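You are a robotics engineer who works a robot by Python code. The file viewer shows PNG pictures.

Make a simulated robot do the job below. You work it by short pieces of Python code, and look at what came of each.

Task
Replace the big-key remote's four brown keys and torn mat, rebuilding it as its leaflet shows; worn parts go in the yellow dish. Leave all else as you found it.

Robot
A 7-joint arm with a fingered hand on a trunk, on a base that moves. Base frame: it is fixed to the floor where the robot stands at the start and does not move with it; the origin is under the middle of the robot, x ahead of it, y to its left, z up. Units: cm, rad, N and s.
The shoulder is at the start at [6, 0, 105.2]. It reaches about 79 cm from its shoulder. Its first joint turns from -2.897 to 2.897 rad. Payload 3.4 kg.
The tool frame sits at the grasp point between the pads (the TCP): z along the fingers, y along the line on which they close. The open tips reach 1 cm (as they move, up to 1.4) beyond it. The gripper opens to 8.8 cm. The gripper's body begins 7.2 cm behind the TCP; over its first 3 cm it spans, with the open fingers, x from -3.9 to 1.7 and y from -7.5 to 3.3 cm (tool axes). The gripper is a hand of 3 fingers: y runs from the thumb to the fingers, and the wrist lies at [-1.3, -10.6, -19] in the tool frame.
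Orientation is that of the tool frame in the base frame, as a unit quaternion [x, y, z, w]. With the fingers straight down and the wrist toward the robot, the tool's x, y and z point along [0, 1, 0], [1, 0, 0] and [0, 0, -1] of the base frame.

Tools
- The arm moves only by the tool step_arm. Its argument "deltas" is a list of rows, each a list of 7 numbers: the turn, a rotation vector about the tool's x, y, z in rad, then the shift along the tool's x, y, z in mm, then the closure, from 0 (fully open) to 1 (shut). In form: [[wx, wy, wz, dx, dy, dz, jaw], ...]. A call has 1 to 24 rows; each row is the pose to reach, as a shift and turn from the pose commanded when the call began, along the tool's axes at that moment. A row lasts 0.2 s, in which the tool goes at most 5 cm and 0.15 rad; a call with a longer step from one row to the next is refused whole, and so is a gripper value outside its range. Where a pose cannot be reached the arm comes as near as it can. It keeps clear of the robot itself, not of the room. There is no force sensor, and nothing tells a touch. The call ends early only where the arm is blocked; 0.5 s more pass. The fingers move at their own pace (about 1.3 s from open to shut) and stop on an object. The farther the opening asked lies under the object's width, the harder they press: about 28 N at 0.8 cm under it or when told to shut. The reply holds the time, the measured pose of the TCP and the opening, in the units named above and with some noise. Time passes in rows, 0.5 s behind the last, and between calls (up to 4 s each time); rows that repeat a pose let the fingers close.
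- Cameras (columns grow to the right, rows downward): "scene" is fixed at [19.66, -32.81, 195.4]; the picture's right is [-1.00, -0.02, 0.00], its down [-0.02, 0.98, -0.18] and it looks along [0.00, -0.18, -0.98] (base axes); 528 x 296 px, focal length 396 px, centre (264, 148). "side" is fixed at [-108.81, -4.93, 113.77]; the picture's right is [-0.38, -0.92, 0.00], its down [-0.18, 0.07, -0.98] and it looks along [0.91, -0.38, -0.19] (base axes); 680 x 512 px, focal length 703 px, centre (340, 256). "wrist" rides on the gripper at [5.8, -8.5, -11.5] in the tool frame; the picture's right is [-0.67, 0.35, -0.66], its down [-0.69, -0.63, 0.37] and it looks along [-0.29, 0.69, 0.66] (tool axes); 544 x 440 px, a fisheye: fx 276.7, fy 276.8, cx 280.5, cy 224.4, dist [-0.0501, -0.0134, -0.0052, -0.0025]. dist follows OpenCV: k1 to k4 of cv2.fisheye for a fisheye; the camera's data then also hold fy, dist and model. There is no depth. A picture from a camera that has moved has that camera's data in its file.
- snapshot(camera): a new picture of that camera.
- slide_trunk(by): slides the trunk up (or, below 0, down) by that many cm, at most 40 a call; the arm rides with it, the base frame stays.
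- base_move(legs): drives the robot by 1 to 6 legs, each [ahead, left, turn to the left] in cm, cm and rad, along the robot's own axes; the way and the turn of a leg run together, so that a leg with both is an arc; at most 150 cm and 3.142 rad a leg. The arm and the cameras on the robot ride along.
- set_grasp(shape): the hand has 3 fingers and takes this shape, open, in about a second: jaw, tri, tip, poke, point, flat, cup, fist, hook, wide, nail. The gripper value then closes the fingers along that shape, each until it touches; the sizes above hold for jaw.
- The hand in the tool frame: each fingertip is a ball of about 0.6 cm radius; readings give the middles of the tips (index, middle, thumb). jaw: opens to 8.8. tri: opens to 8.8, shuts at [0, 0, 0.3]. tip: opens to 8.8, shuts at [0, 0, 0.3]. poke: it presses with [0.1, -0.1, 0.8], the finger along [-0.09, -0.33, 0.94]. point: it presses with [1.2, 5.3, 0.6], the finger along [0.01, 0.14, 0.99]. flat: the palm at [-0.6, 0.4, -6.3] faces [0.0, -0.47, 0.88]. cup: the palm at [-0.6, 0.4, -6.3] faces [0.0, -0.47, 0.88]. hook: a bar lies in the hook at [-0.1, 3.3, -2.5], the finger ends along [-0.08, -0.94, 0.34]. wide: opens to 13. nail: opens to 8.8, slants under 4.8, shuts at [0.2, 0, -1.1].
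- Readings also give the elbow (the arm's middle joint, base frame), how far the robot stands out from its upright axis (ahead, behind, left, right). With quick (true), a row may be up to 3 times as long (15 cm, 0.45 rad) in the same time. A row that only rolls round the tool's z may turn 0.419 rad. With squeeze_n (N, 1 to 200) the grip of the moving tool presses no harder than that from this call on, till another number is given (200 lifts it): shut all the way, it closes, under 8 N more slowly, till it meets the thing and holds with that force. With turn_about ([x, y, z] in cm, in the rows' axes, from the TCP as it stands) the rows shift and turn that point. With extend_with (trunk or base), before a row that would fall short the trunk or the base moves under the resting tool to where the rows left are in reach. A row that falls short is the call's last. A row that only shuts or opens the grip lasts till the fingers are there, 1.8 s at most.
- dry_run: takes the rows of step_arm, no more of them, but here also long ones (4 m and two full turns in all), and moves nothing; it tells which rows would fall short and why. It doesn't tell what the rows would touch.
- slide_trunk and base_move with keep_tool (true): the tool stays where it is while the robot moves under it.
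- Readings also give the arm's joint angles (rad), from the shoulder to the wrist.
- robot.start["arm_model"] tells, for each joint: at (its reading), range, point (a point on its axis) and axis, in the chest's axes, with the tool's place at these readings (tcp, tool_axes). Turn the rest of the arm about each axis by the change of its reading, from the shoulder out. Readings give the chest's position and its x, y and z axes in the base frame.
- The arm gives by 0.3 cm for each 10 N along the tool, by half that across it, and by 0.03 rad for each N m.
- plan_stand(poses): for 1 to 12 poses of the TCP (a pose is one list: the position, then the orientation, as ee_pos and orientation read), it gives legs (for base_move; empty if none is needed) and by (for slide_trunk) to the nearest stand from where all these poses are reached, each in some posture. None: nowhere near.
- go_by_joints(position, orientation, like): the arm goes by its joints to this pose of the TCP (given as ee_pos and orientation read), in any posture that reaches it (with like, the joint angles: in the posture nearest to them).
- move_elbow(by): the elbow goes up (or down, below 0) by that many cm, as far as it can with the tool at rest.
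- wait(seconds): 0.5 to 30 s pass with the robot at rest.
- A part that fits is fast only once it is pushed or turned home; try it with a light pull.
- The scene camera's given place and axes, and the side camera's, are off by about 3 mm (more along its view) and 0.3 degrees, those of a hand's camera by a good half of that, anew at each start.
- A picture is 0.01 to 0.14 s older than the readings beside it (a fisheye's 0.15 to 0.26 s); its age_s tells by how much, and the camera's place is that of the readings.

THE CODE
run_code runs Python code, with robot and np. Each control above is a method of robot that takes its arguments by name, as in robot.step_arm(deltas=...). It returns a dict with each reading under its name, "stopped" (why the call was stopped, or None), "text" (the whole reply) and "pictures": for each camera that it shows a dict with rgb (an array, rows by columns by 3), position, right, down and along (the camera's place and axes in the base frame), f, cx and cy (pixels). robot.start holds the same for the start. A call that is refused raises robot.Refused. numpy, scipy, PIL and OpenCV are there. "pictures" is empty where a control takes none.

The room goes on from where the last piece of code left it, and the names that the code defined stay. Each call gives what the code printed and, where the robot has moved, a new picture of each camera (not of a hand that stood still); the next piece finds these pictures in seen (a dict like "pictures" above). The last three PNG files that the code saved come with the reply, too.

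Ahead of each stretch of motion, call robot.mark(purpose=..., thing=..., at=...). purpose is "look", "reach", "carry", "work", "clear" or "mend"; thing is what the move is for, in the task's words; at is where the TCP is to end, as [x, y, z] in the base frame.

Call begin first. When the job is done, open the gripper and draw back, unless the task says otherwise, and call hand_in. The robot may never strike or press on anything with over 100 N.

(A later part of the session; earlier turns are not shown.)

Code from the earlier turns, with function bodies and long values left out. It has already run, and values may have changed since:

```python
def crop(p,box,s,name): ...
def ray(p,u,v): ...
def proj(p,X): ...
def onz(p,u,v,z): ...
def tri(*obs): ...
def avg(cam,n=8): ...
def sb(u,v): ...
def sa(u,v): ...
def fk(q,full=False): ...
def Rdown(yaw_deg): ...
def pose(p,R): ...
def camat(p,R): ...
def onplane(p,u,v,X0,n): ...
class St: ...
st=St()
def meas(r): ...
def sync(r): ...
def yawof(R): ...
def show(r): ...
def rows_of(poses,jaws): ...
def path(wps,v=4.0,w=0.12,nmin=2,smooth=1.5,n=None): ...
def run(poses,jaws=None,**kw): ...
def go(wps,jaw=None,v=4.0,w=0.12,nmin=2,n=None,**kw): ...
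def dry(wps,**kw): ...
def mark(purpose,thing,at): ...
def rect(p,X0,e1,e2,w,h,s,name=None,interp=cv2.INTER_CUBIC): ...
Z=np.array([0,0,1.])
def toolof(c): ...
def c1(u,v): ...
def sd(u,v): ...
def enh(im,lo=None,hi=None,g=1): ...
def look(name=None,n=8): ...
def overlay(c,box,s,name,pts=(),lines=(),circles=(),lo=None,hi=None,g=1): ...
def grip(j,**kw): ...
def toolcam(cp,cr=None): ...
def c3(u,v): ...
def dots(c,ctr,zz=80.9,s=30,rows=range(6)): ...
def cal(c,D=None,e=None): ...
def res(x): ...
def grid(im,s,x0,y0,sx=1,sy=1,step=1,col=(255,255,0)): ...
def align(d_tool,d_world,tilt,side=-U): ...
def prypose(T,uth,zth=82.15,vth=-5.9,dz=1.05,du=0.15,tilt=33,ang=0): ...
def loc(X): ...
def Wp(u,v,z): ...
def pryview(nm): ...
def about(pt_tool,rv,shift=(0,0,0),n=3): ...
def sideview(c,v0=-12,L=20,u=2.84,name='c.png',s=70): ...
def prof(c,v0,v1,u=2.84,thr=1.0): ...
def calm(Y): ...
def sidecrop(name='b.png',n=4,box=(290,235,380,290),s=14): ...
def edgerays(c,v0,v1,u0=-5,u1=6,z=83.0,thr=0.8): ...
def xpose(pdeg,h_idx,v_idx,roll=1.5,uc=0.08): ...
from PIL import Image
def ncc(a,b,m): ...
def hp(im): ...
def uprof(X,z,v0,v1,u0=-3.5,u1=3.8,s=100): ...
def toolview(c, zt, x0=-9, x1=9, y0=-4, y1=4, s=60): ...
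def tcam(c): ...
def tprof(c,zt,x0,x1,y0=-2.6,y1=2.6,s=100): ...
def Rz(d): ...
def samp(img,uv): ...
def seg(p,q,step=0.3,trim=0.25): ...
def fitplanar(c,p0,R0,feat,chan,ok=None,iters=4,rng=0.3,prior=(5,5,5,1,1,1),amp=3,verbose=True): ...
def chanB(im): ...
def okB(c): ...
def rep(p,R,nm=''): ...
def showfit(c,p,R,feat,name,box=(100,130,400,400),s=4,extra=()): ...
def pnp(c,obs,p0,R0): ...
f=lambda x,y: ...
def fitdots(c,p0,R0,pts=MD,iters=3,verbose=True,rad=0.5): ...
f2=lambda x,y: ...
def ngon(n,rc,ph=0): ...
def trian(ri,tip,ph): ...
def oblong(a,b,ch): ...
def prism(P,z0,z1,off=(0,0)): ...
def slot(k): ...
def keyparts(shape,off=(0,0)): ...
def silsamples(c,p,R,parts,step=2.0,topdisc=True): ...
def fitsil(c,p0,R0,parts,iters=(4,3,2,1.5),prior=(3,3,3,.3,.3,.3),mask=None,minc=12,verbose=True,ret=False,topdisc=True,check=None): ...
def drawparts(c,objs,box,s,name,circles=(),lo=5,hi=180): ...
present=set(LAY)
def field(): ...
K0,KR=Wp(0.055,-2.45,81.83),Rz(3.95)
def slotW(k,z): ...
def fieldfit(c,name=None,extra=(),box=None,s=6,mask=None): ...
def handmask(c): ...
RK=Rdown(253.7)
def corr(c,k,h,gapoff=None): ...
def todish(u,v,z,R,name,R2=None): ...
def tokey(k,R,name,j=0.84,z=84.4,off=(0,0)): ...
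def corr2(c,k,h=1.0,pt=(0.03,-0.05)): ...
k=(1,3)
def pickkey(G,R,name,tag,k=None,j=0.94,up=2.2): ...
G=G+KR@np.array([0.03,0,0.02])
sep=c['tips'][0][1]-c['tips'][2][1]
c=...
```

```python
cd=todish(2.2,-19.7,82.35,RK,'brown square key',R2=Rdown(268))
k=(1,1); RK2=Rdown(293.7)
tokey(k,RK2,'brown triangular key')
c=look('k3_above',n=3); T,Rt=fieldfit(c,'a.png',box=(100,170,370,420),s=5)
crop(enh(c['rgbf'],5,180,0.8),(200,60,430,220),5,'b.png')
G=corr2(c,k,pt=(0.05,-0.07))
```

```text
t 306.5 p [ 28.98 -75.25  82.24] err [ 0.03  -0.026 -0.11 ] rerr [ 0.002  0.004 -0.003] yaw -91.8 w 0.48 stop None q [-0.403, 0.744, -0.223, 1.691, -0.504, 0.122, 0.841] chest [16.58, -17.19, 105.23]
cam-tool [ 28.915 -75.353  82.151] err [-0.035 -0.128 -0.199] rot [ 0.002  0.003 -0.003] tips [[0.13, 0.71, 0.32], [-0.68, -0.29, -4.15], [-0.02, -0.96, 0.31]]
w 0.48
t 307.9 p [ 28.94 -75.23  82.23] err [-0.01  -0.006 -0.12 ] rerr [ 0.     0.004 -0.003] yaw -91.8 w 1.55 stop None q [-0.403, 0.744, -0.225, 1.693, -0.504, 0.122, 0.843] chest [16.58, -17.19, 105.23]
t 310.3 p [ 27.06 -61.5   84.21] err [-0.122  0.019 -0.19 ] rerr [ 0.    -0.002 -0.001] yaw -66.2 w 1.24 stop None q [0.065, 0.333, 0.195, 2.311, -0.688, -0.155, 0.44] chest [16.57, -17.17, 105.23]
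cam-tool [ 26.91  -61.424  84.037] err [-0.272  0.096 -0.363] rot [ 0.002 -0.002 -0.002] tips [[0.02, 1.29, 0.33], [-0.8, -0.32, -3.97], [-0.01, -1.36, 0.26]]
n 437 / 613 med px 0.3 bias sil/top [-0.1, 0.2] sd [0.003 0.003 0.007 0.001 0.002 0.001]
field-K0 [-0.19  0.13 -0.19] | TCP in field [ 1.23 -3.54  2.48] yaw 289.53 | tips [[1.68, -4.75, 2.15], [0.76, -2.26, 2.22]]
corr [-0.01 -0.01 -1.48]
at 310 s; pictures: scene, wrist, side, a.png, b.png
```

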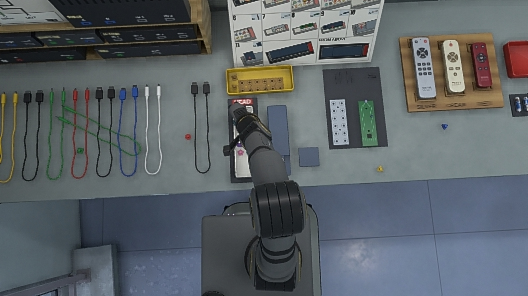

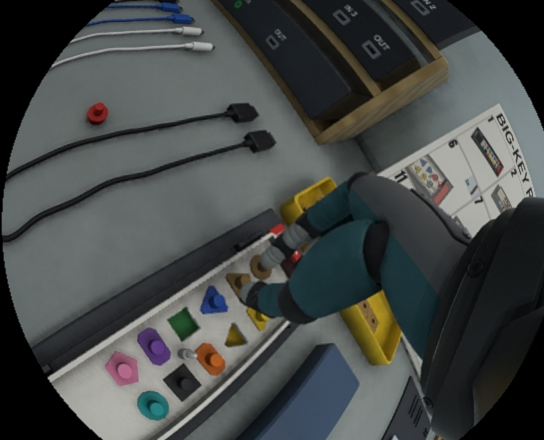

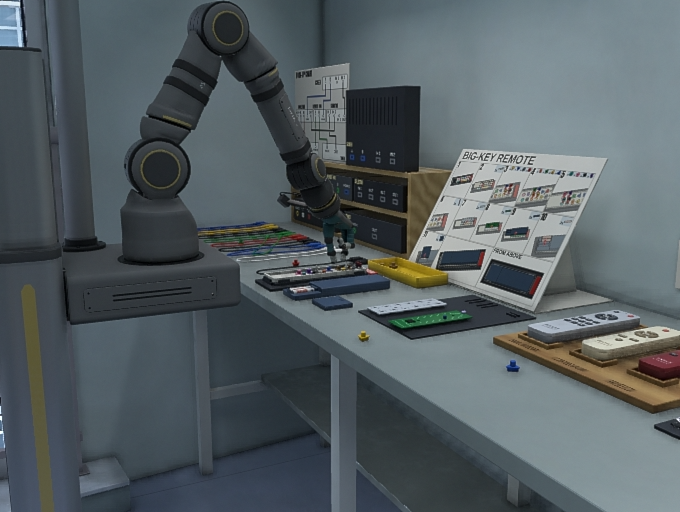

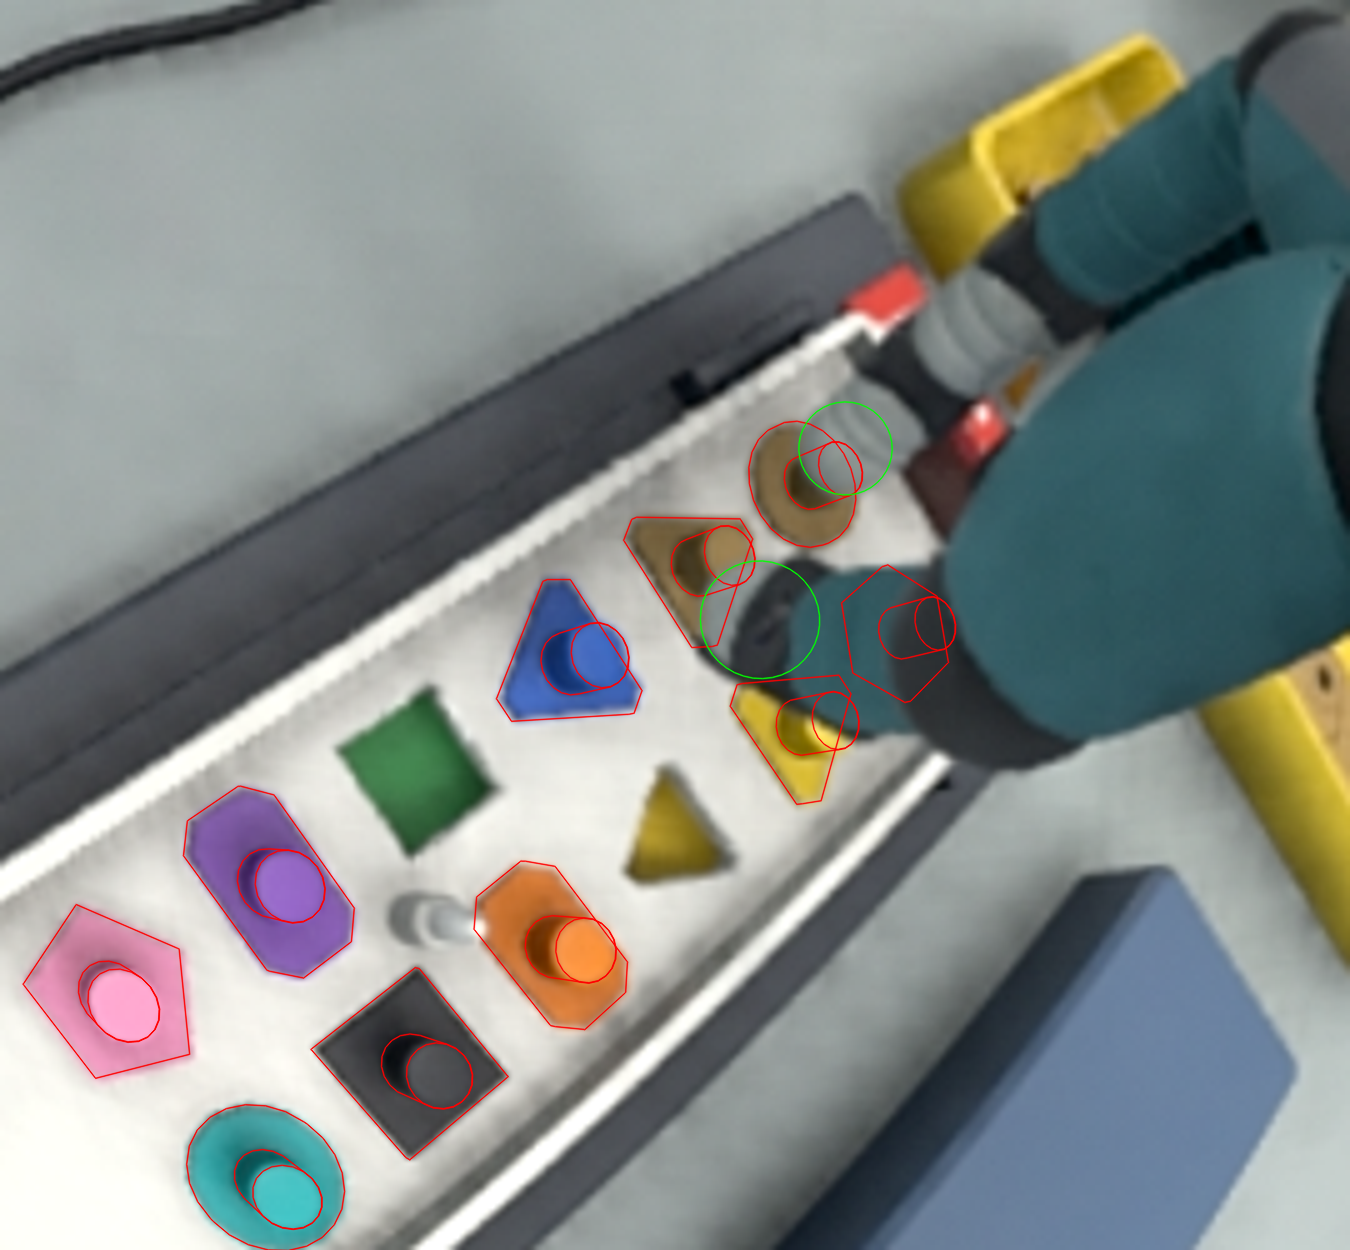

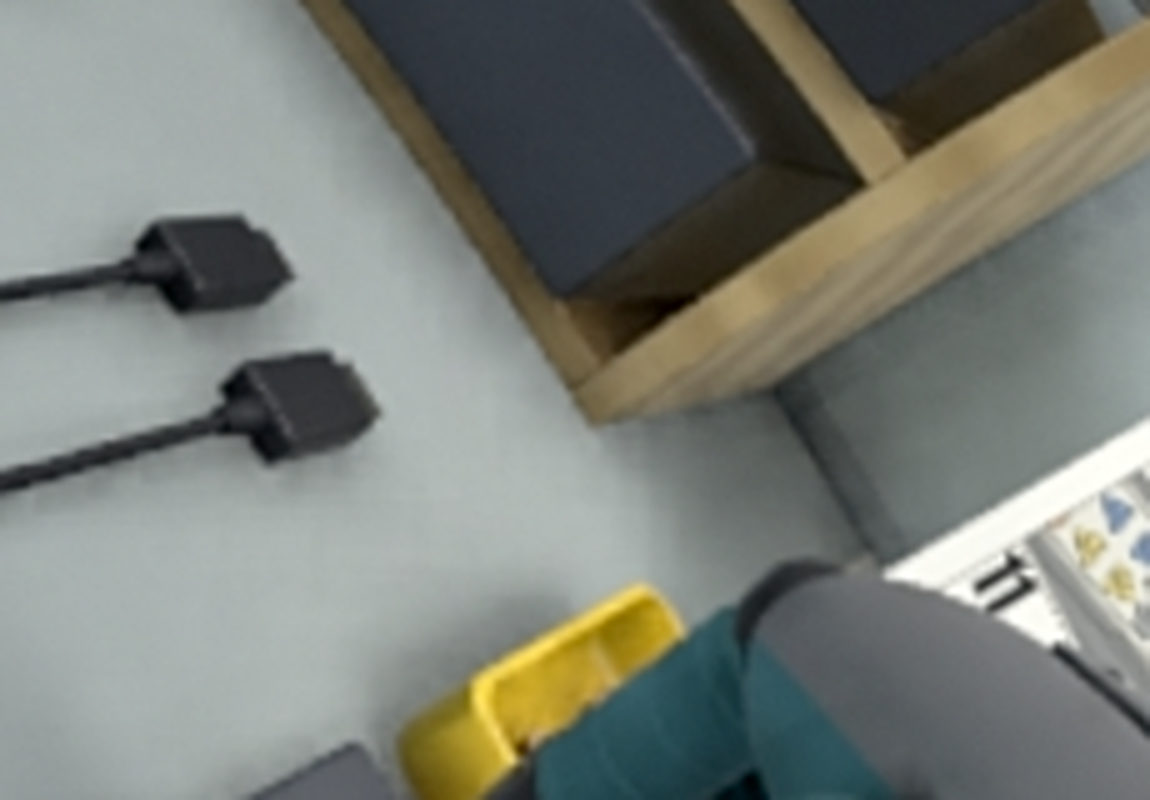

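```python
def pickkey(G,R,name,tag,k=None,j=0.965,up=2.2,jopen=None,hs=(1.0,0.5,0.15,0)):
    mark('reach',name,G)
    run([(G+h*Z,R) for h in hs],jopen)
    grip(j,squeeze_n=1)
    c=look(tag+'_grip',n=1)
    if k is not None: fieldfit(c,'a.png',box=(200,230,330,340),s=8)
    sep=c['tips'][0][1]-c['tips'][2][1]; print('sep',sep)
    if not 1.35<sep<1.83: return c
    mark('carry',name,G+up*Z)
    run([(G+h*Z,R) for h in(0.1,0.3,0.7,1.3,up-0.3,up)])
    c=look(tag+'_up',n=3)
    if k is not None: present.discard(k); fieldfit(c,'c.png',box=(190,220,330,350),s=8)
    return c
c=pickkey(G-0.03*Z,RK2,'brown triangular key','k3',k)
Sd=sidecrop('b.png',n=2,box=(300,225,420,290),s=11)
```

```text
t 311.5 p [ 26.97 -61.52  82.88] err [-0.208  0.01  -0.011] rerr [ 0.002 -0.002  0.001] yaw -66.3 w 1.24 stop None q [-0.056, 0.375, 0.07, 2.306, -0.677, -0.208, 0.447] chest [16.56, -17.17, 105.16]
t 312.7 p [ 26.99 -61.52  82.89] err [-0.188  0.01  -0.001] rerr [ 0.002 -0.002 -0.001] yaw -66.2 w 0.52 stop None q [-0.058, 0.374, 0.07, 2.306, -0.675, -0.208, 0.447] chest [16.57, -17.17, 105.17]
cam-tool [ 26.97  -61.535  82.74 ] err [-0.208 -0.005 -0.151] rot [0.002 0.001 0.   ] tips [[0.12, 0.83, 0.29], [-0.69, -0.32, -3.9], [0.09, -1.01, 0.31]]
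n 426 / 652 med px 0.3 bias sil/top [-0.1, 0.29] sd [0.003 0.002 0.006 0.002 0.002 0.001]
field-K0 [-0.15  0.   -0.03] | TCP in field [ 1.19 -3.47  1.03] yaw 289.6 | tips [[1.58, -4.21, 0.74], [0.93, -2.49, 0.72]]
sep 1.8399999999999999
at 313 s; pictures: scene, wrist, side, a.png, b.png
```

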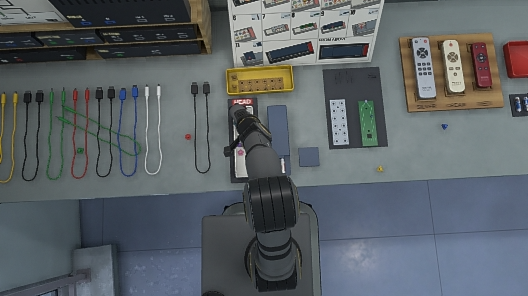

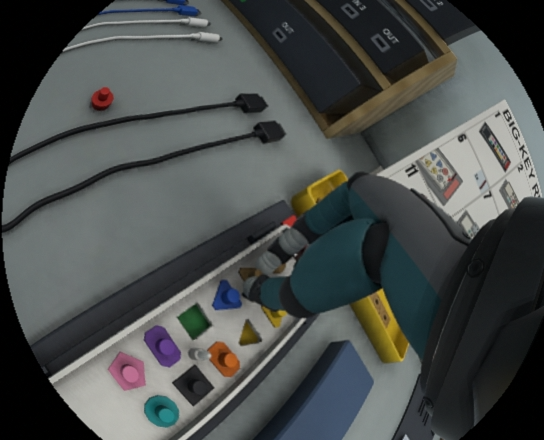

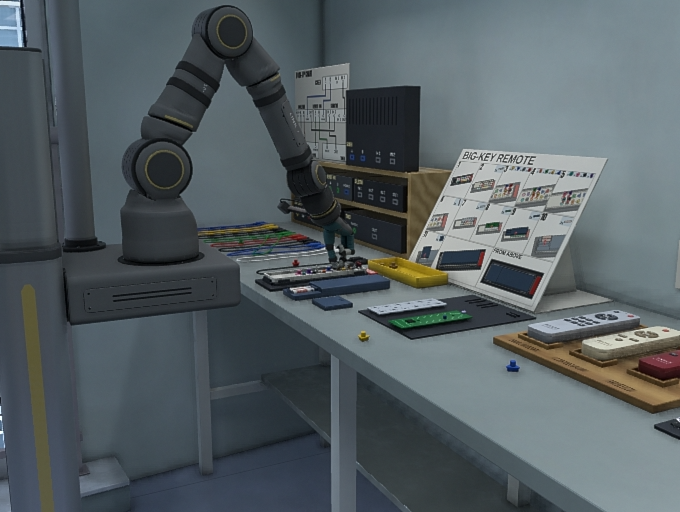

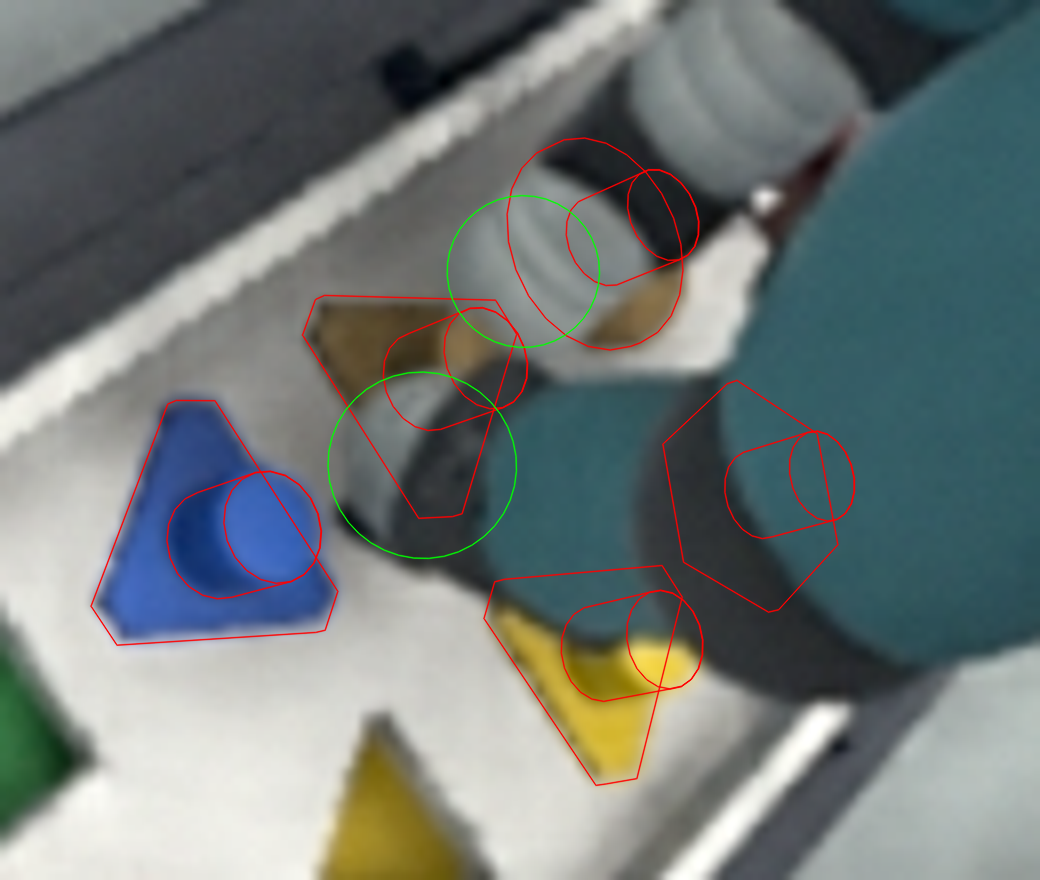

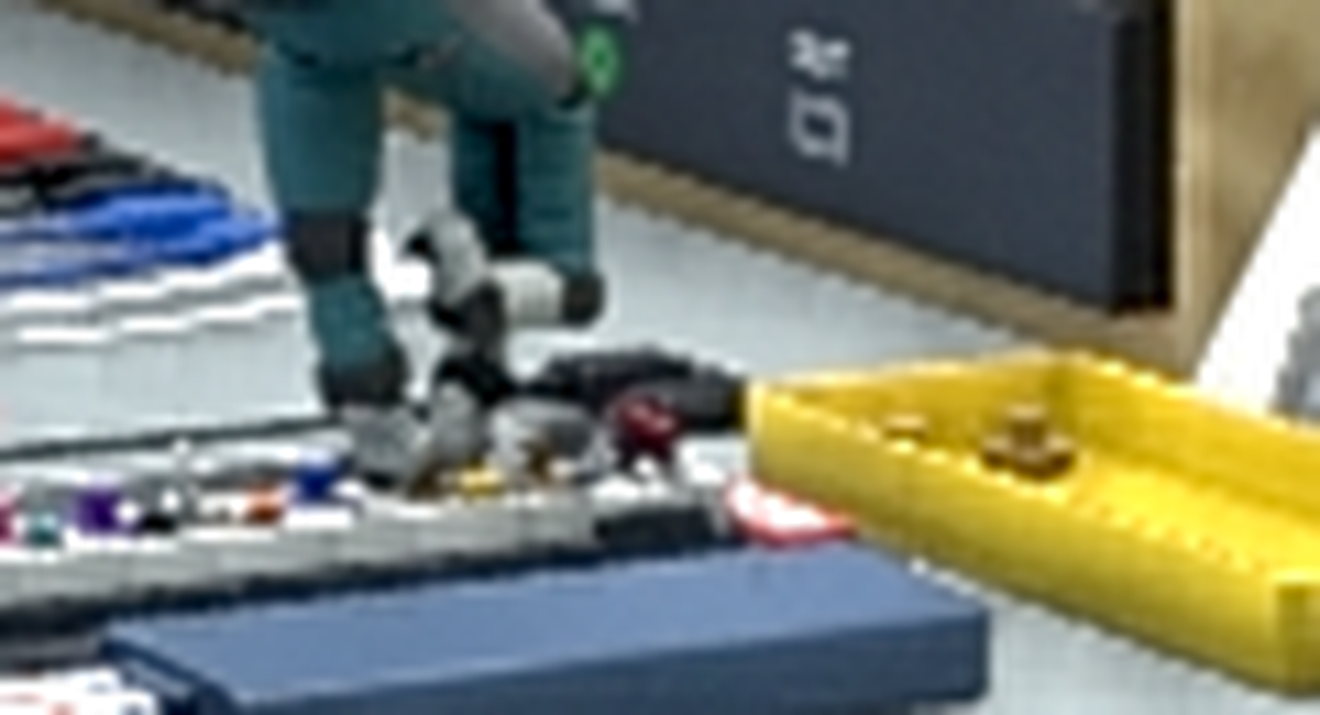

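```python
G=st.p.copy()
mark('carry','brown triangular key',G+2.2*Z)
run([(G+h*Z,RK2) for h in(0.03,0.06)],squeeze_n=1.5)
t=np.array(st.last['fingertips']); sep=t[0,1]-t[2,1]; print(t,sep)
if 1.35<sep<1.83:
    run([(G+h*Z,RK2) for h in(0.25,0.7,1.3,1.9,2.2)])
    present.discard(k)
c=look('k3_up',n=3); fieldfit(c,'c.png',box=(190,220,330,350),s=8)
Sd=sidecrop('b.png',n=2,box=(300,225,420,290),s=11)
```

```text
t 313.5 p [ 27.17 -61.53  82.82] err [-0.008  0.    -0.131] rerr [ 0.002 -0.002  0.001] yaw -66.3 w 0.46 stop None q [-0.058, 0.377, 0.07, 2.302, -0.675, -0.206, 0.447] chest [16.57, -17.17, 105.16]
[[ 0.12  0.83  0.29]
 [-0.69 -0.32 -3.9 ]
 [-0.09 -0.9   0.34]] 1.73
t 315.3 p [ 26.98 -61.58  85.18] err [-0.198 -0.05   0.089] rerr [ 0.    -0.002  0.001] yaw -66.3 w 0.46 stop None q [0.098, 0.304, 0.229, 2.311, -0.82, -0.129, 0.574] chest [16.56, -17.16, 105.16]
cam-tool [ 26.943 -61.586  84.977] err [-0.235 -0.056 -0.114] rot [ 0.003 -0.003 -0.   ] tips [[0.12, 0.83, 0.29], [-0.69, -0.32, -3.9], [-0.09, -0.9, 0.34]]
n 409 / 545 med px 0.3 bias sil/top [-0.1, 0.1] sd [0.003 0.003 0.008 0.002 0.002 0.001]
field-K0 [-0.12  0.01  0.2 ] | TCP in field [ 1.13 -3.53  3.07] yaw 289.31 | tips [[1.51, -4.27, 2.77], [0.74, -2.71, 2.73]]
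at 315 s; pictures: scene, wrist, side, c.png, b.png
```

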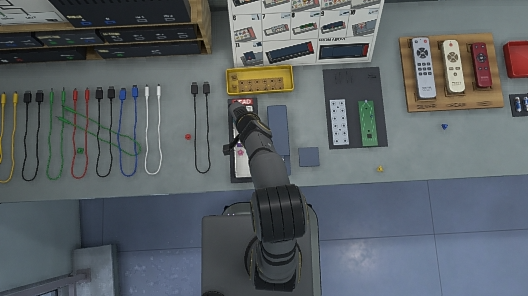

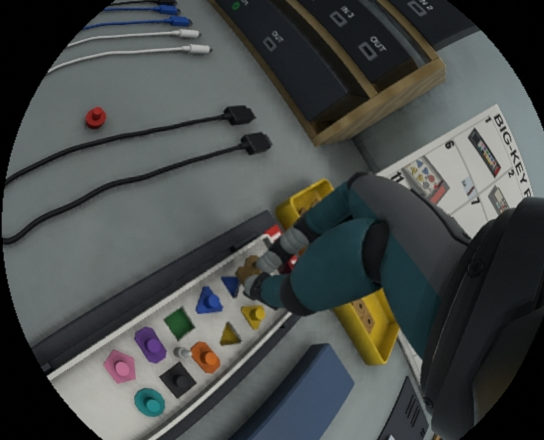

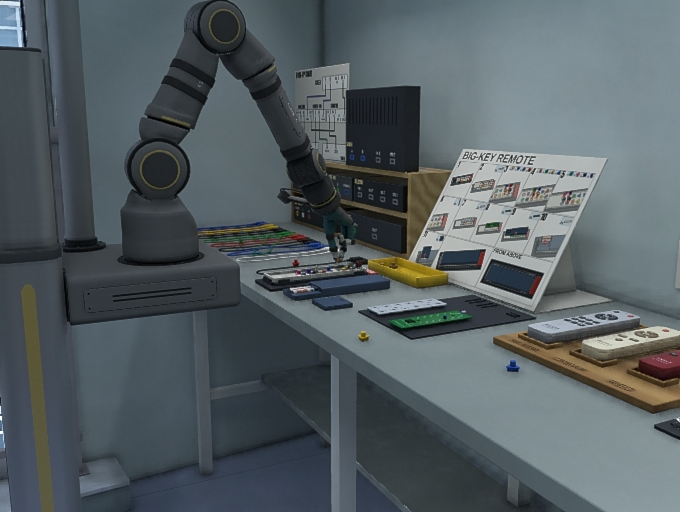

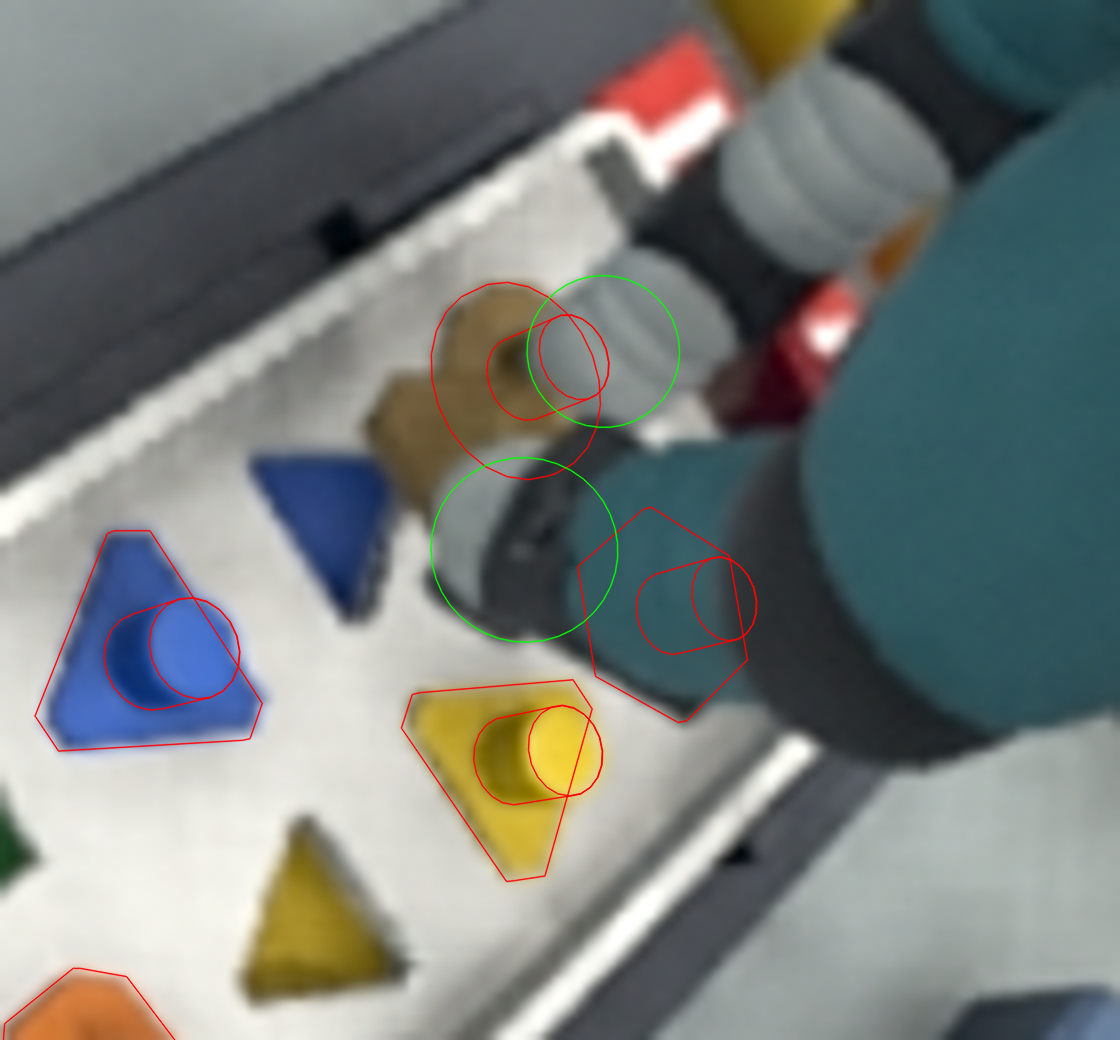

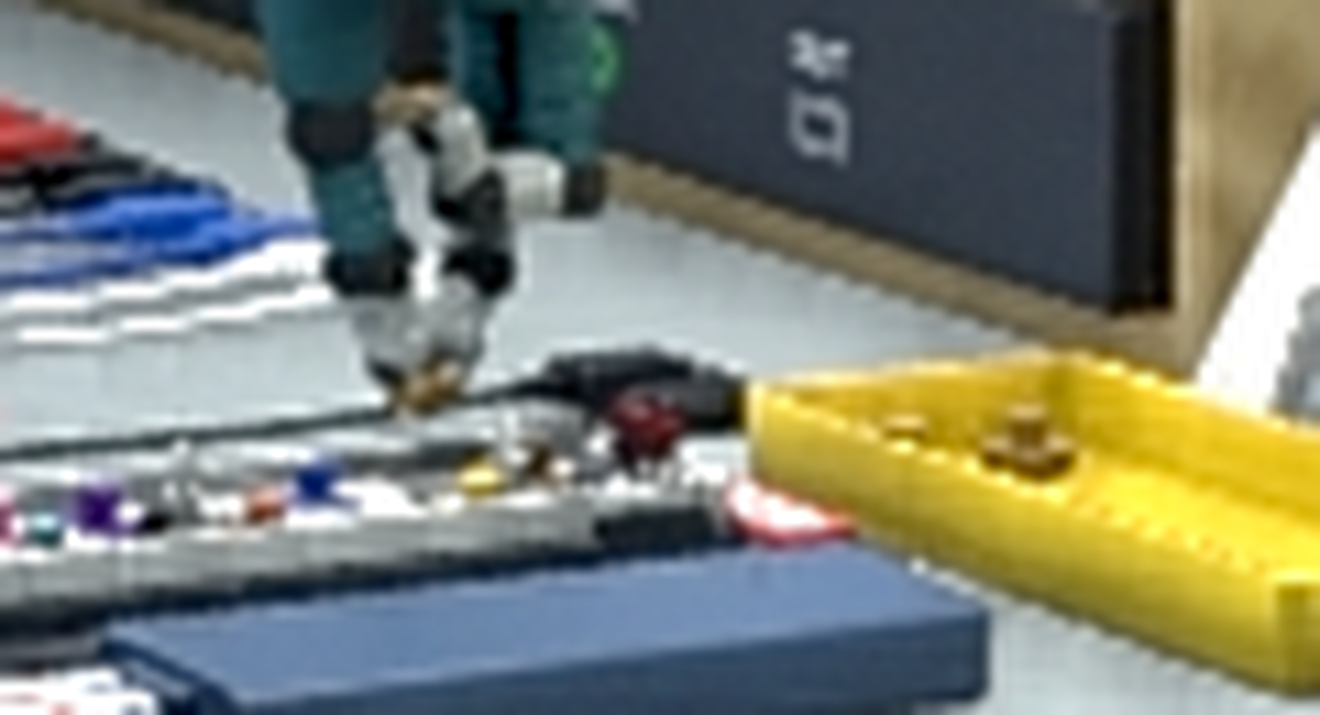

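```python
cd=todish(-0.9,-17.6,82.5,Rdown(290),'brown triangular key',R2=Rdown(262))
k=(1,0); RK3=Rdown(229.9)
tokey(k,RK3,'brown round key',j=0.885,off=(0.12,0))
c=look('k4_above',n=3); T,Rt=fieldfit(c,'a.png',box=(130,190,370,420),s=5)
G=corr2(c,k,pt=(0.04,-0.06))
X=calm(c); p,R=c['fieldpose']
im=rect(X,p+R@[3.5,-9,0.47],R[:,1],-R[:,0],7,7,140); Image.fromarray(grid(enh(im,5,200,0.8),140,-9,3.5,1,-1,0.5)).save('c.png')
crop(enh(c['rgbf'],5,180,0.8),(60,60,330,280),4,'b.png')
```

```text
t 317.7 p [ 25.54 -73.32  82.49] err [-0.181  0.009 -0.01 ] rerr [ 0.002 -0.006 -0.002] yaw -97.9 w 0.46 stop None q [-0.508, 0.696, -0.382, 1.815, -0.38, 0.086, 0.829] chest [16.58, -17.19, 105.17]
cam-tool [ 25.53  -73.307  82.442] err [-0.191  0.021 -0.058] rot [ 0.003 -0.006 -0.   ] tips [[0.12, 0.83, 0.29], [-0.69, -0.32, -3.9], [-0.09, -0.9, 0.34]]
w 0.46
t 318.5 p [ 25.54 -73.33  82.5 ] err [-0.181 -0.001  0.   ] rerr [-0.    -0.006 -0.002] yaw -97.9 w 1.7 stop None q [-0.51, 0.696, -0.384, 1.815, -0.38, 0.084, 0.829] chest [16.58, -17.19, 105.16]
t 320.8 p [ 27.34 -63.78  84.37] err [-0.122  0.044 -0.03 ] rerr [-0.003 -0.003  0.002] yaw -130.2 w 1.23 stop None q [-1.227, 0.705, -0.895, 2.044, -0.215, 0.405, 1.456] chest [16.61, -17.16, 105.17]
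cam-tool [ 27.362 -63.795  84.188] err [-0.099  0.029 -0.212] rot [-0.002 -0.006  0.   ] tips [[-0.04, 1.07, 0.3], [-0.81, -0.31, -3.97], [0.12, -1.13, 0.1]]
n 244 / 476 med px 0.22 bias sil/top [0.09, -0.11] sd [0.009 0.004 0.012 0.002 0.002 0.001]
field-K0 [-0.03  0.18 -0.08] | TCP in field [ 1.23 -5.93  2.53] yaw 225.44 | tips [[0.45, -6.66, 2.23], [2.11, -5.21, 2.43]]
corr [-0.05  0.14 -1.53]
at 321 s; pictures: scene, wrist, side, a.png, c.png, b.png
```

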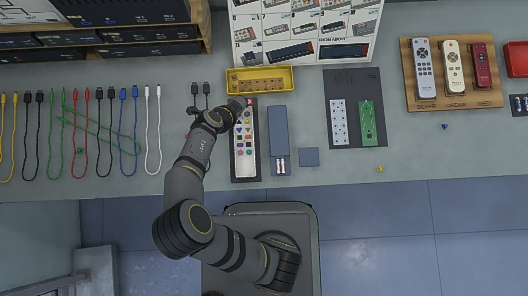

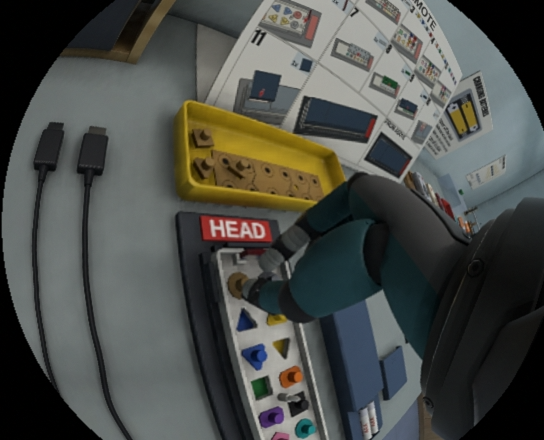

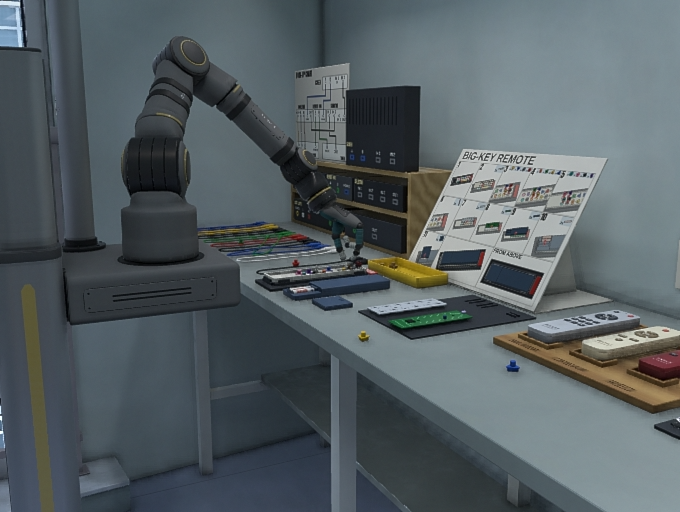

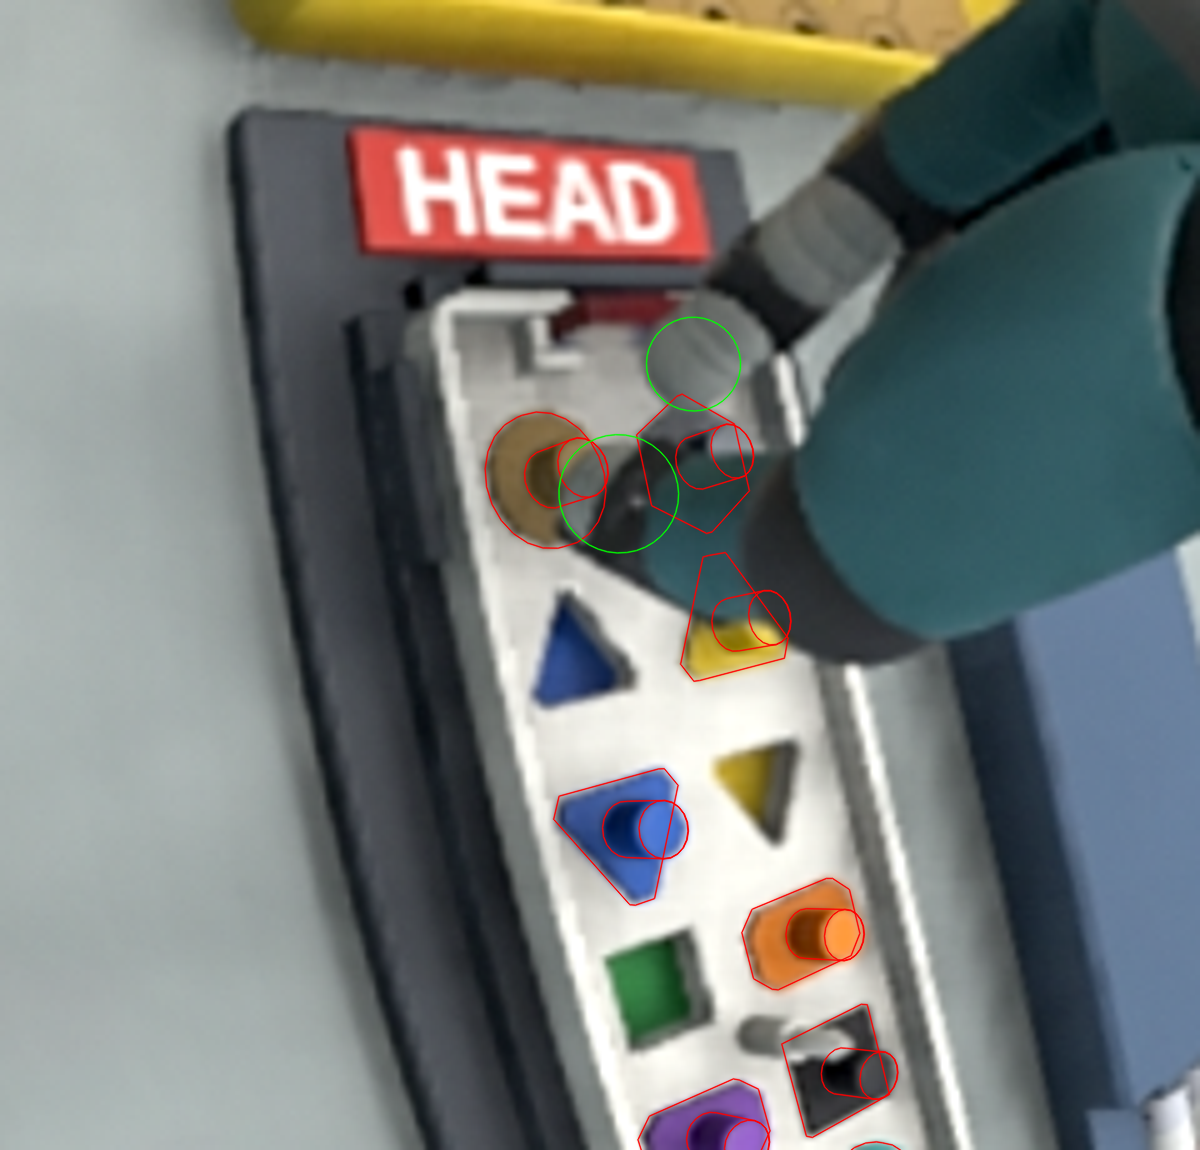

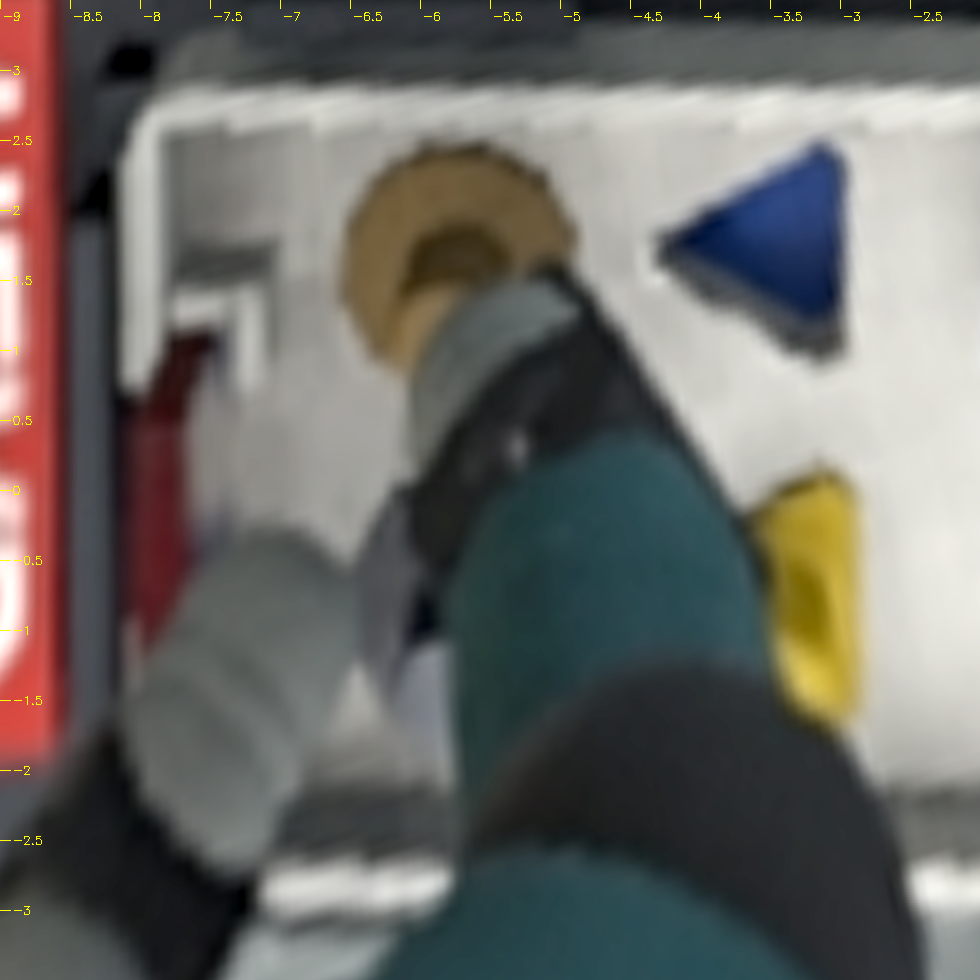

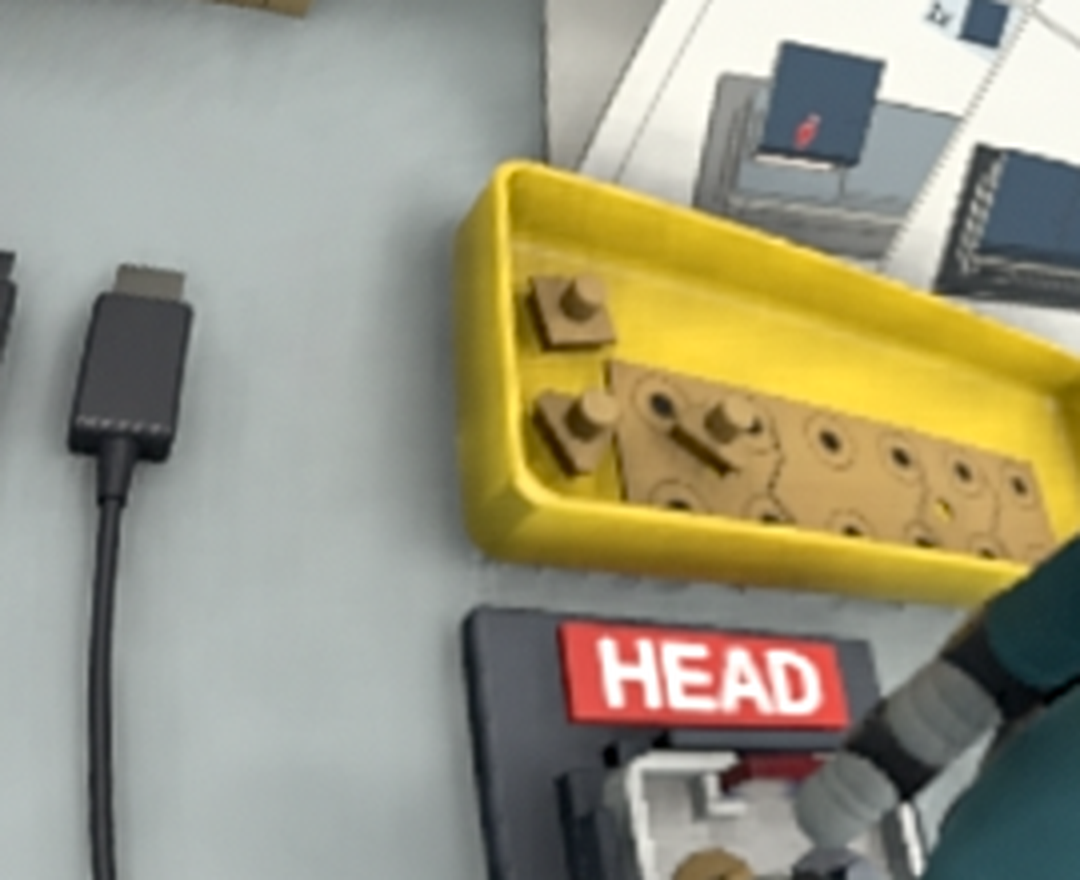

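```python
def pickkey(G,R,name,tag,k=None,j=0.965,up=2.2,jopen=None,hs=(1.0,0.5,0.15,0)):
    mark('reach',name,G)
    run([(G+h*Z,R) for h in hs],jopen)
    grip(j,squeeze_n=1.5)
    c=look(tag+'_grip',n=1)
    if k is not None: fieldfit(c,'a.png',box=(200,230,330,340),s=8)
    sep=c['tips'][0][1]-c['tips'][2][1]; print('sep',sep)
    if not 1.35<sep<1.83: return c
    mark('carry',name,G+up*Z)
    run([(G+h*Z,R) for h in(0.1,0.3,0.7,1.3,up-0.3,up)])
    c=look(tag+'_up',n=3)
    if k is not None: present.discard(k); fieldfit(c,'c.png',box=(190,220,330,350),s=8)
    return c
c=pickkey(G+KR@np.array([-0.02,0,0.0]),RK3,'brown round key','k4',k)
Sd=sidecrop('b.png',n=2,box=(300,225,420,290),s=11)
```

```text
t 321.9 p [ 27.31 -63.86  82.73] err [-0.072 -0.172 -0.141] rerr [-0.001 -0.008 -0.002] yaw -130.0 w 1.24 stop None q [-1.208, 0.747, -0.869, 2.044, -0.199, 0.368, 1.466] chest [16.61, -17.16, 105.17]
t 322.9 p [ 27.32 -63.86  82.72] err [-0.062 -0.172 -0.151] rerr [-0.    -0.006  0.001] yaw -130.1 w 0.67 stop None q [-1.208, 0.747, -0.869, 2.044, -0.199, 0.368, 1.466] chest [16.61, -17.16, 105.17]
cam-tool [ 27.052 -63.682  82.745] err [-0.33   0.007 -0.126] rot [-0.    -0.006  0.002] tips [[0.02, 0.78, 0.25], [-0.67, -0.33, -4.2], [-0.01, -1.09, 0.23]]
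n 249 / 502 med px 0.3 bias sil/top [0.11, -0.27] sd [0.012 0.005 0.013 0.002 0.002 0.001]
field-K0 [-0.09  0.04 -0.05] | TCP in field [ 1.16 -5.76  0.97] yaw 225.56 | tips [[0.63, -6.33, 0.72], [1.91, -4.98, 0.74]]
sep 1.87
at 323 s; pictures: scene, wrist, side, a.png, b.png
```

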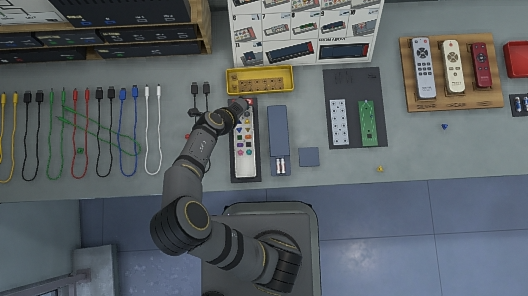

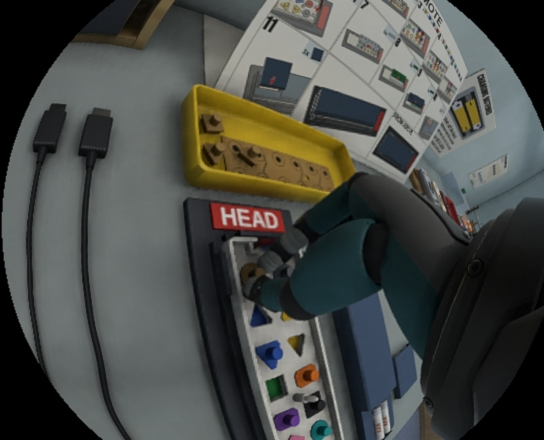

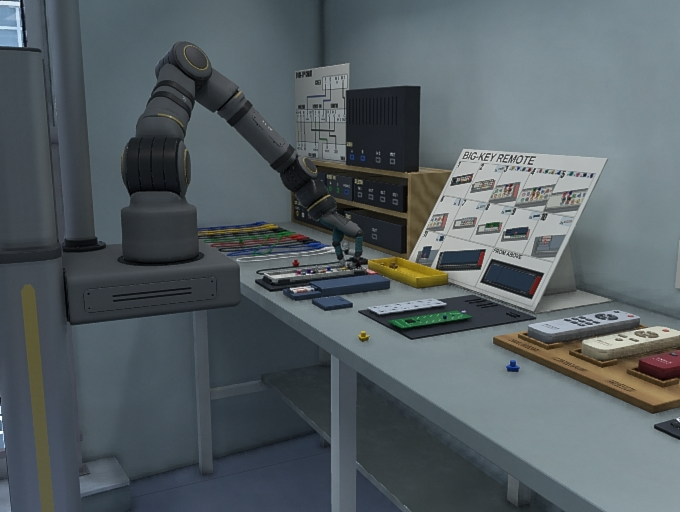

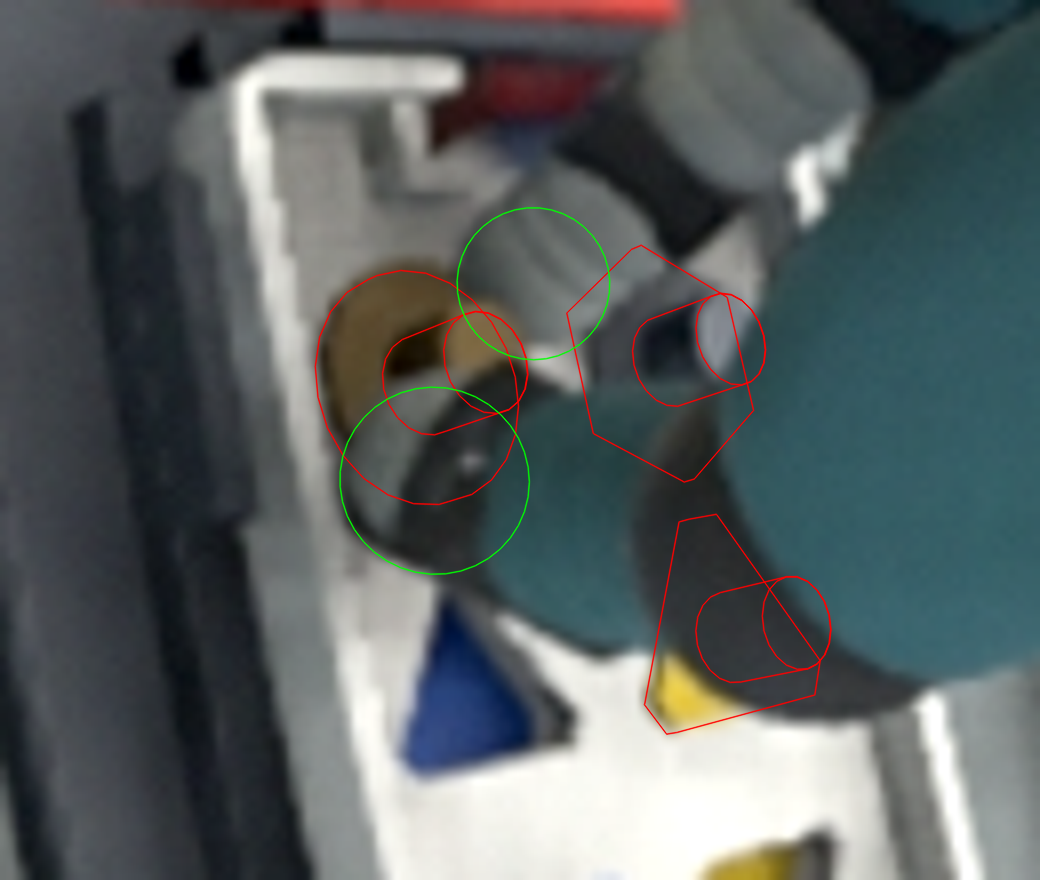

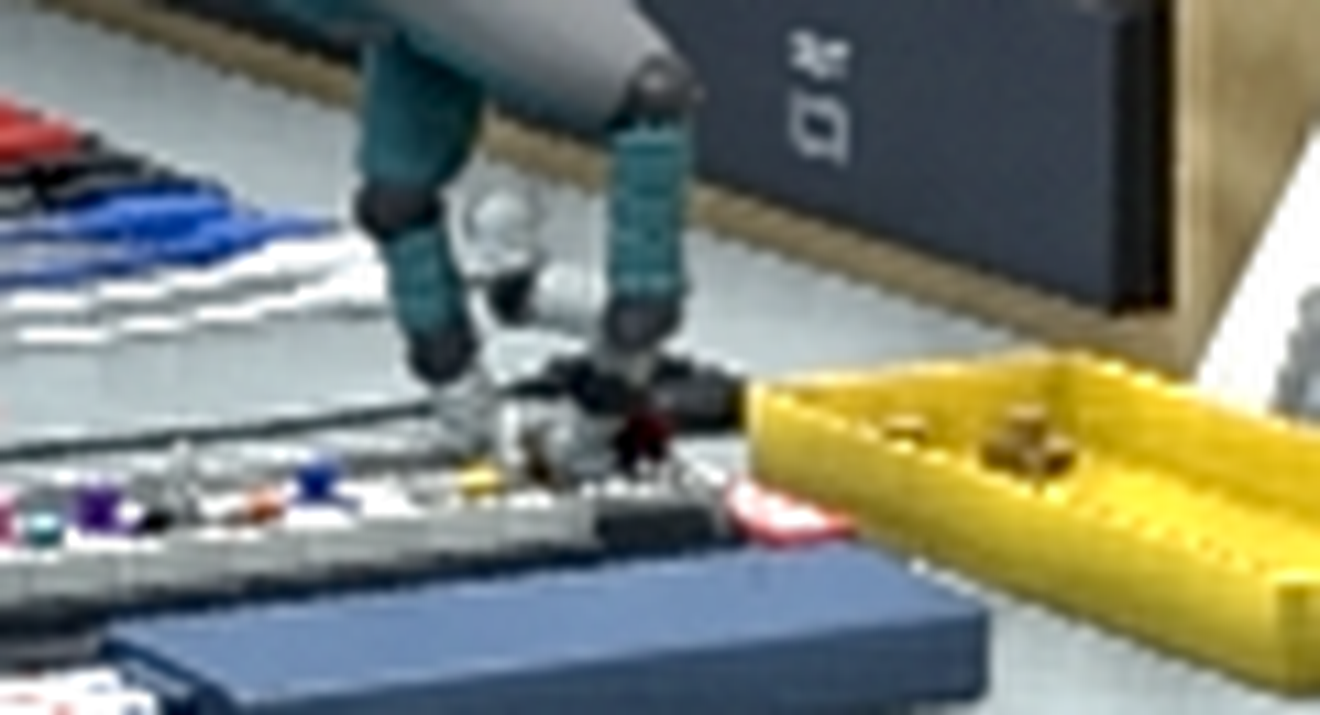

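```python
def liftkey(R,name,tag,k=None,up=2.2):
    G=st.p.copy(); mark('carry',name,G+up*Z)
    run([(G+h*Z,R) for h in(0.03,0.06)],squeeze_n=1.5)
    t=np.array(st.last['fingertips']); sep=t[0,1]-t[2,1]; print('sep',sep,'w',st.last['width'])
    if 1.35<sep<1.83:
        run([(G+h*Z,R) for h in(0.25,0.7,1.3,up-0.3,up)])
        if k is not None: present.discard(k)
    c=look(tag+'_up',n=3)
    if k is not None: fieldfit(c,'c.png',box=(190,220,330,350),s=8)
    return c
c=liftkey(RK3,'brown round key','k4',k)
Sd=sidecrop('b.png',n=2,box=(300,225,420,290),s=11)
```

```text
t 323.7 p [ 27.31 -63.73  82.75] err [-0.072 -0.042 -0.181] rerr [-0.    -0.006  0.001] yaw -130.1 w 0.7 stop None q [-1.21, 0.749, -0.869, 2.044, -0.199, 0.368, 1.468] chest [16.6, -17.16, 105.17]
sep 1.6600000000000001 w 0.7
t 325.6 p [ 27.21 -63.49  84.9 ] err [-0.172  0.198 -0.171] rerr [-0.    -0.006  0.001] yaw -130.1 w 0.23 stop None q [-1.244, 0.681, -0.913, 2.053, -0.222, 0.421, 1.447] chest [16.6, -17.16, 105.16]
cam-tool [ 27.226 -63.593  85.106] err [-0.156  0.095  0.035] rot [-0.001 -0.005  0.001] tips [[0.11, 0.76, 0.41], [-0.66, -0.32, -3.94], [0.02, -0.97, 0.34]]
n 220 / 419 med px 0.21 bias sil/top [0.1, -0.1] sd [0.016 0.006 0.021 0.002 0.002 0.001]
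field-K0 [-0.21  0.26  0.03] | TCP in field [ 1.32 -5.74  3.17] yaw 225.8 | tips [[0.87, -6.37, 2.76], [2.01, -5.06, 2.82]]
at 326 s; pictures: scene, wrist, side, c.png, b.png
```

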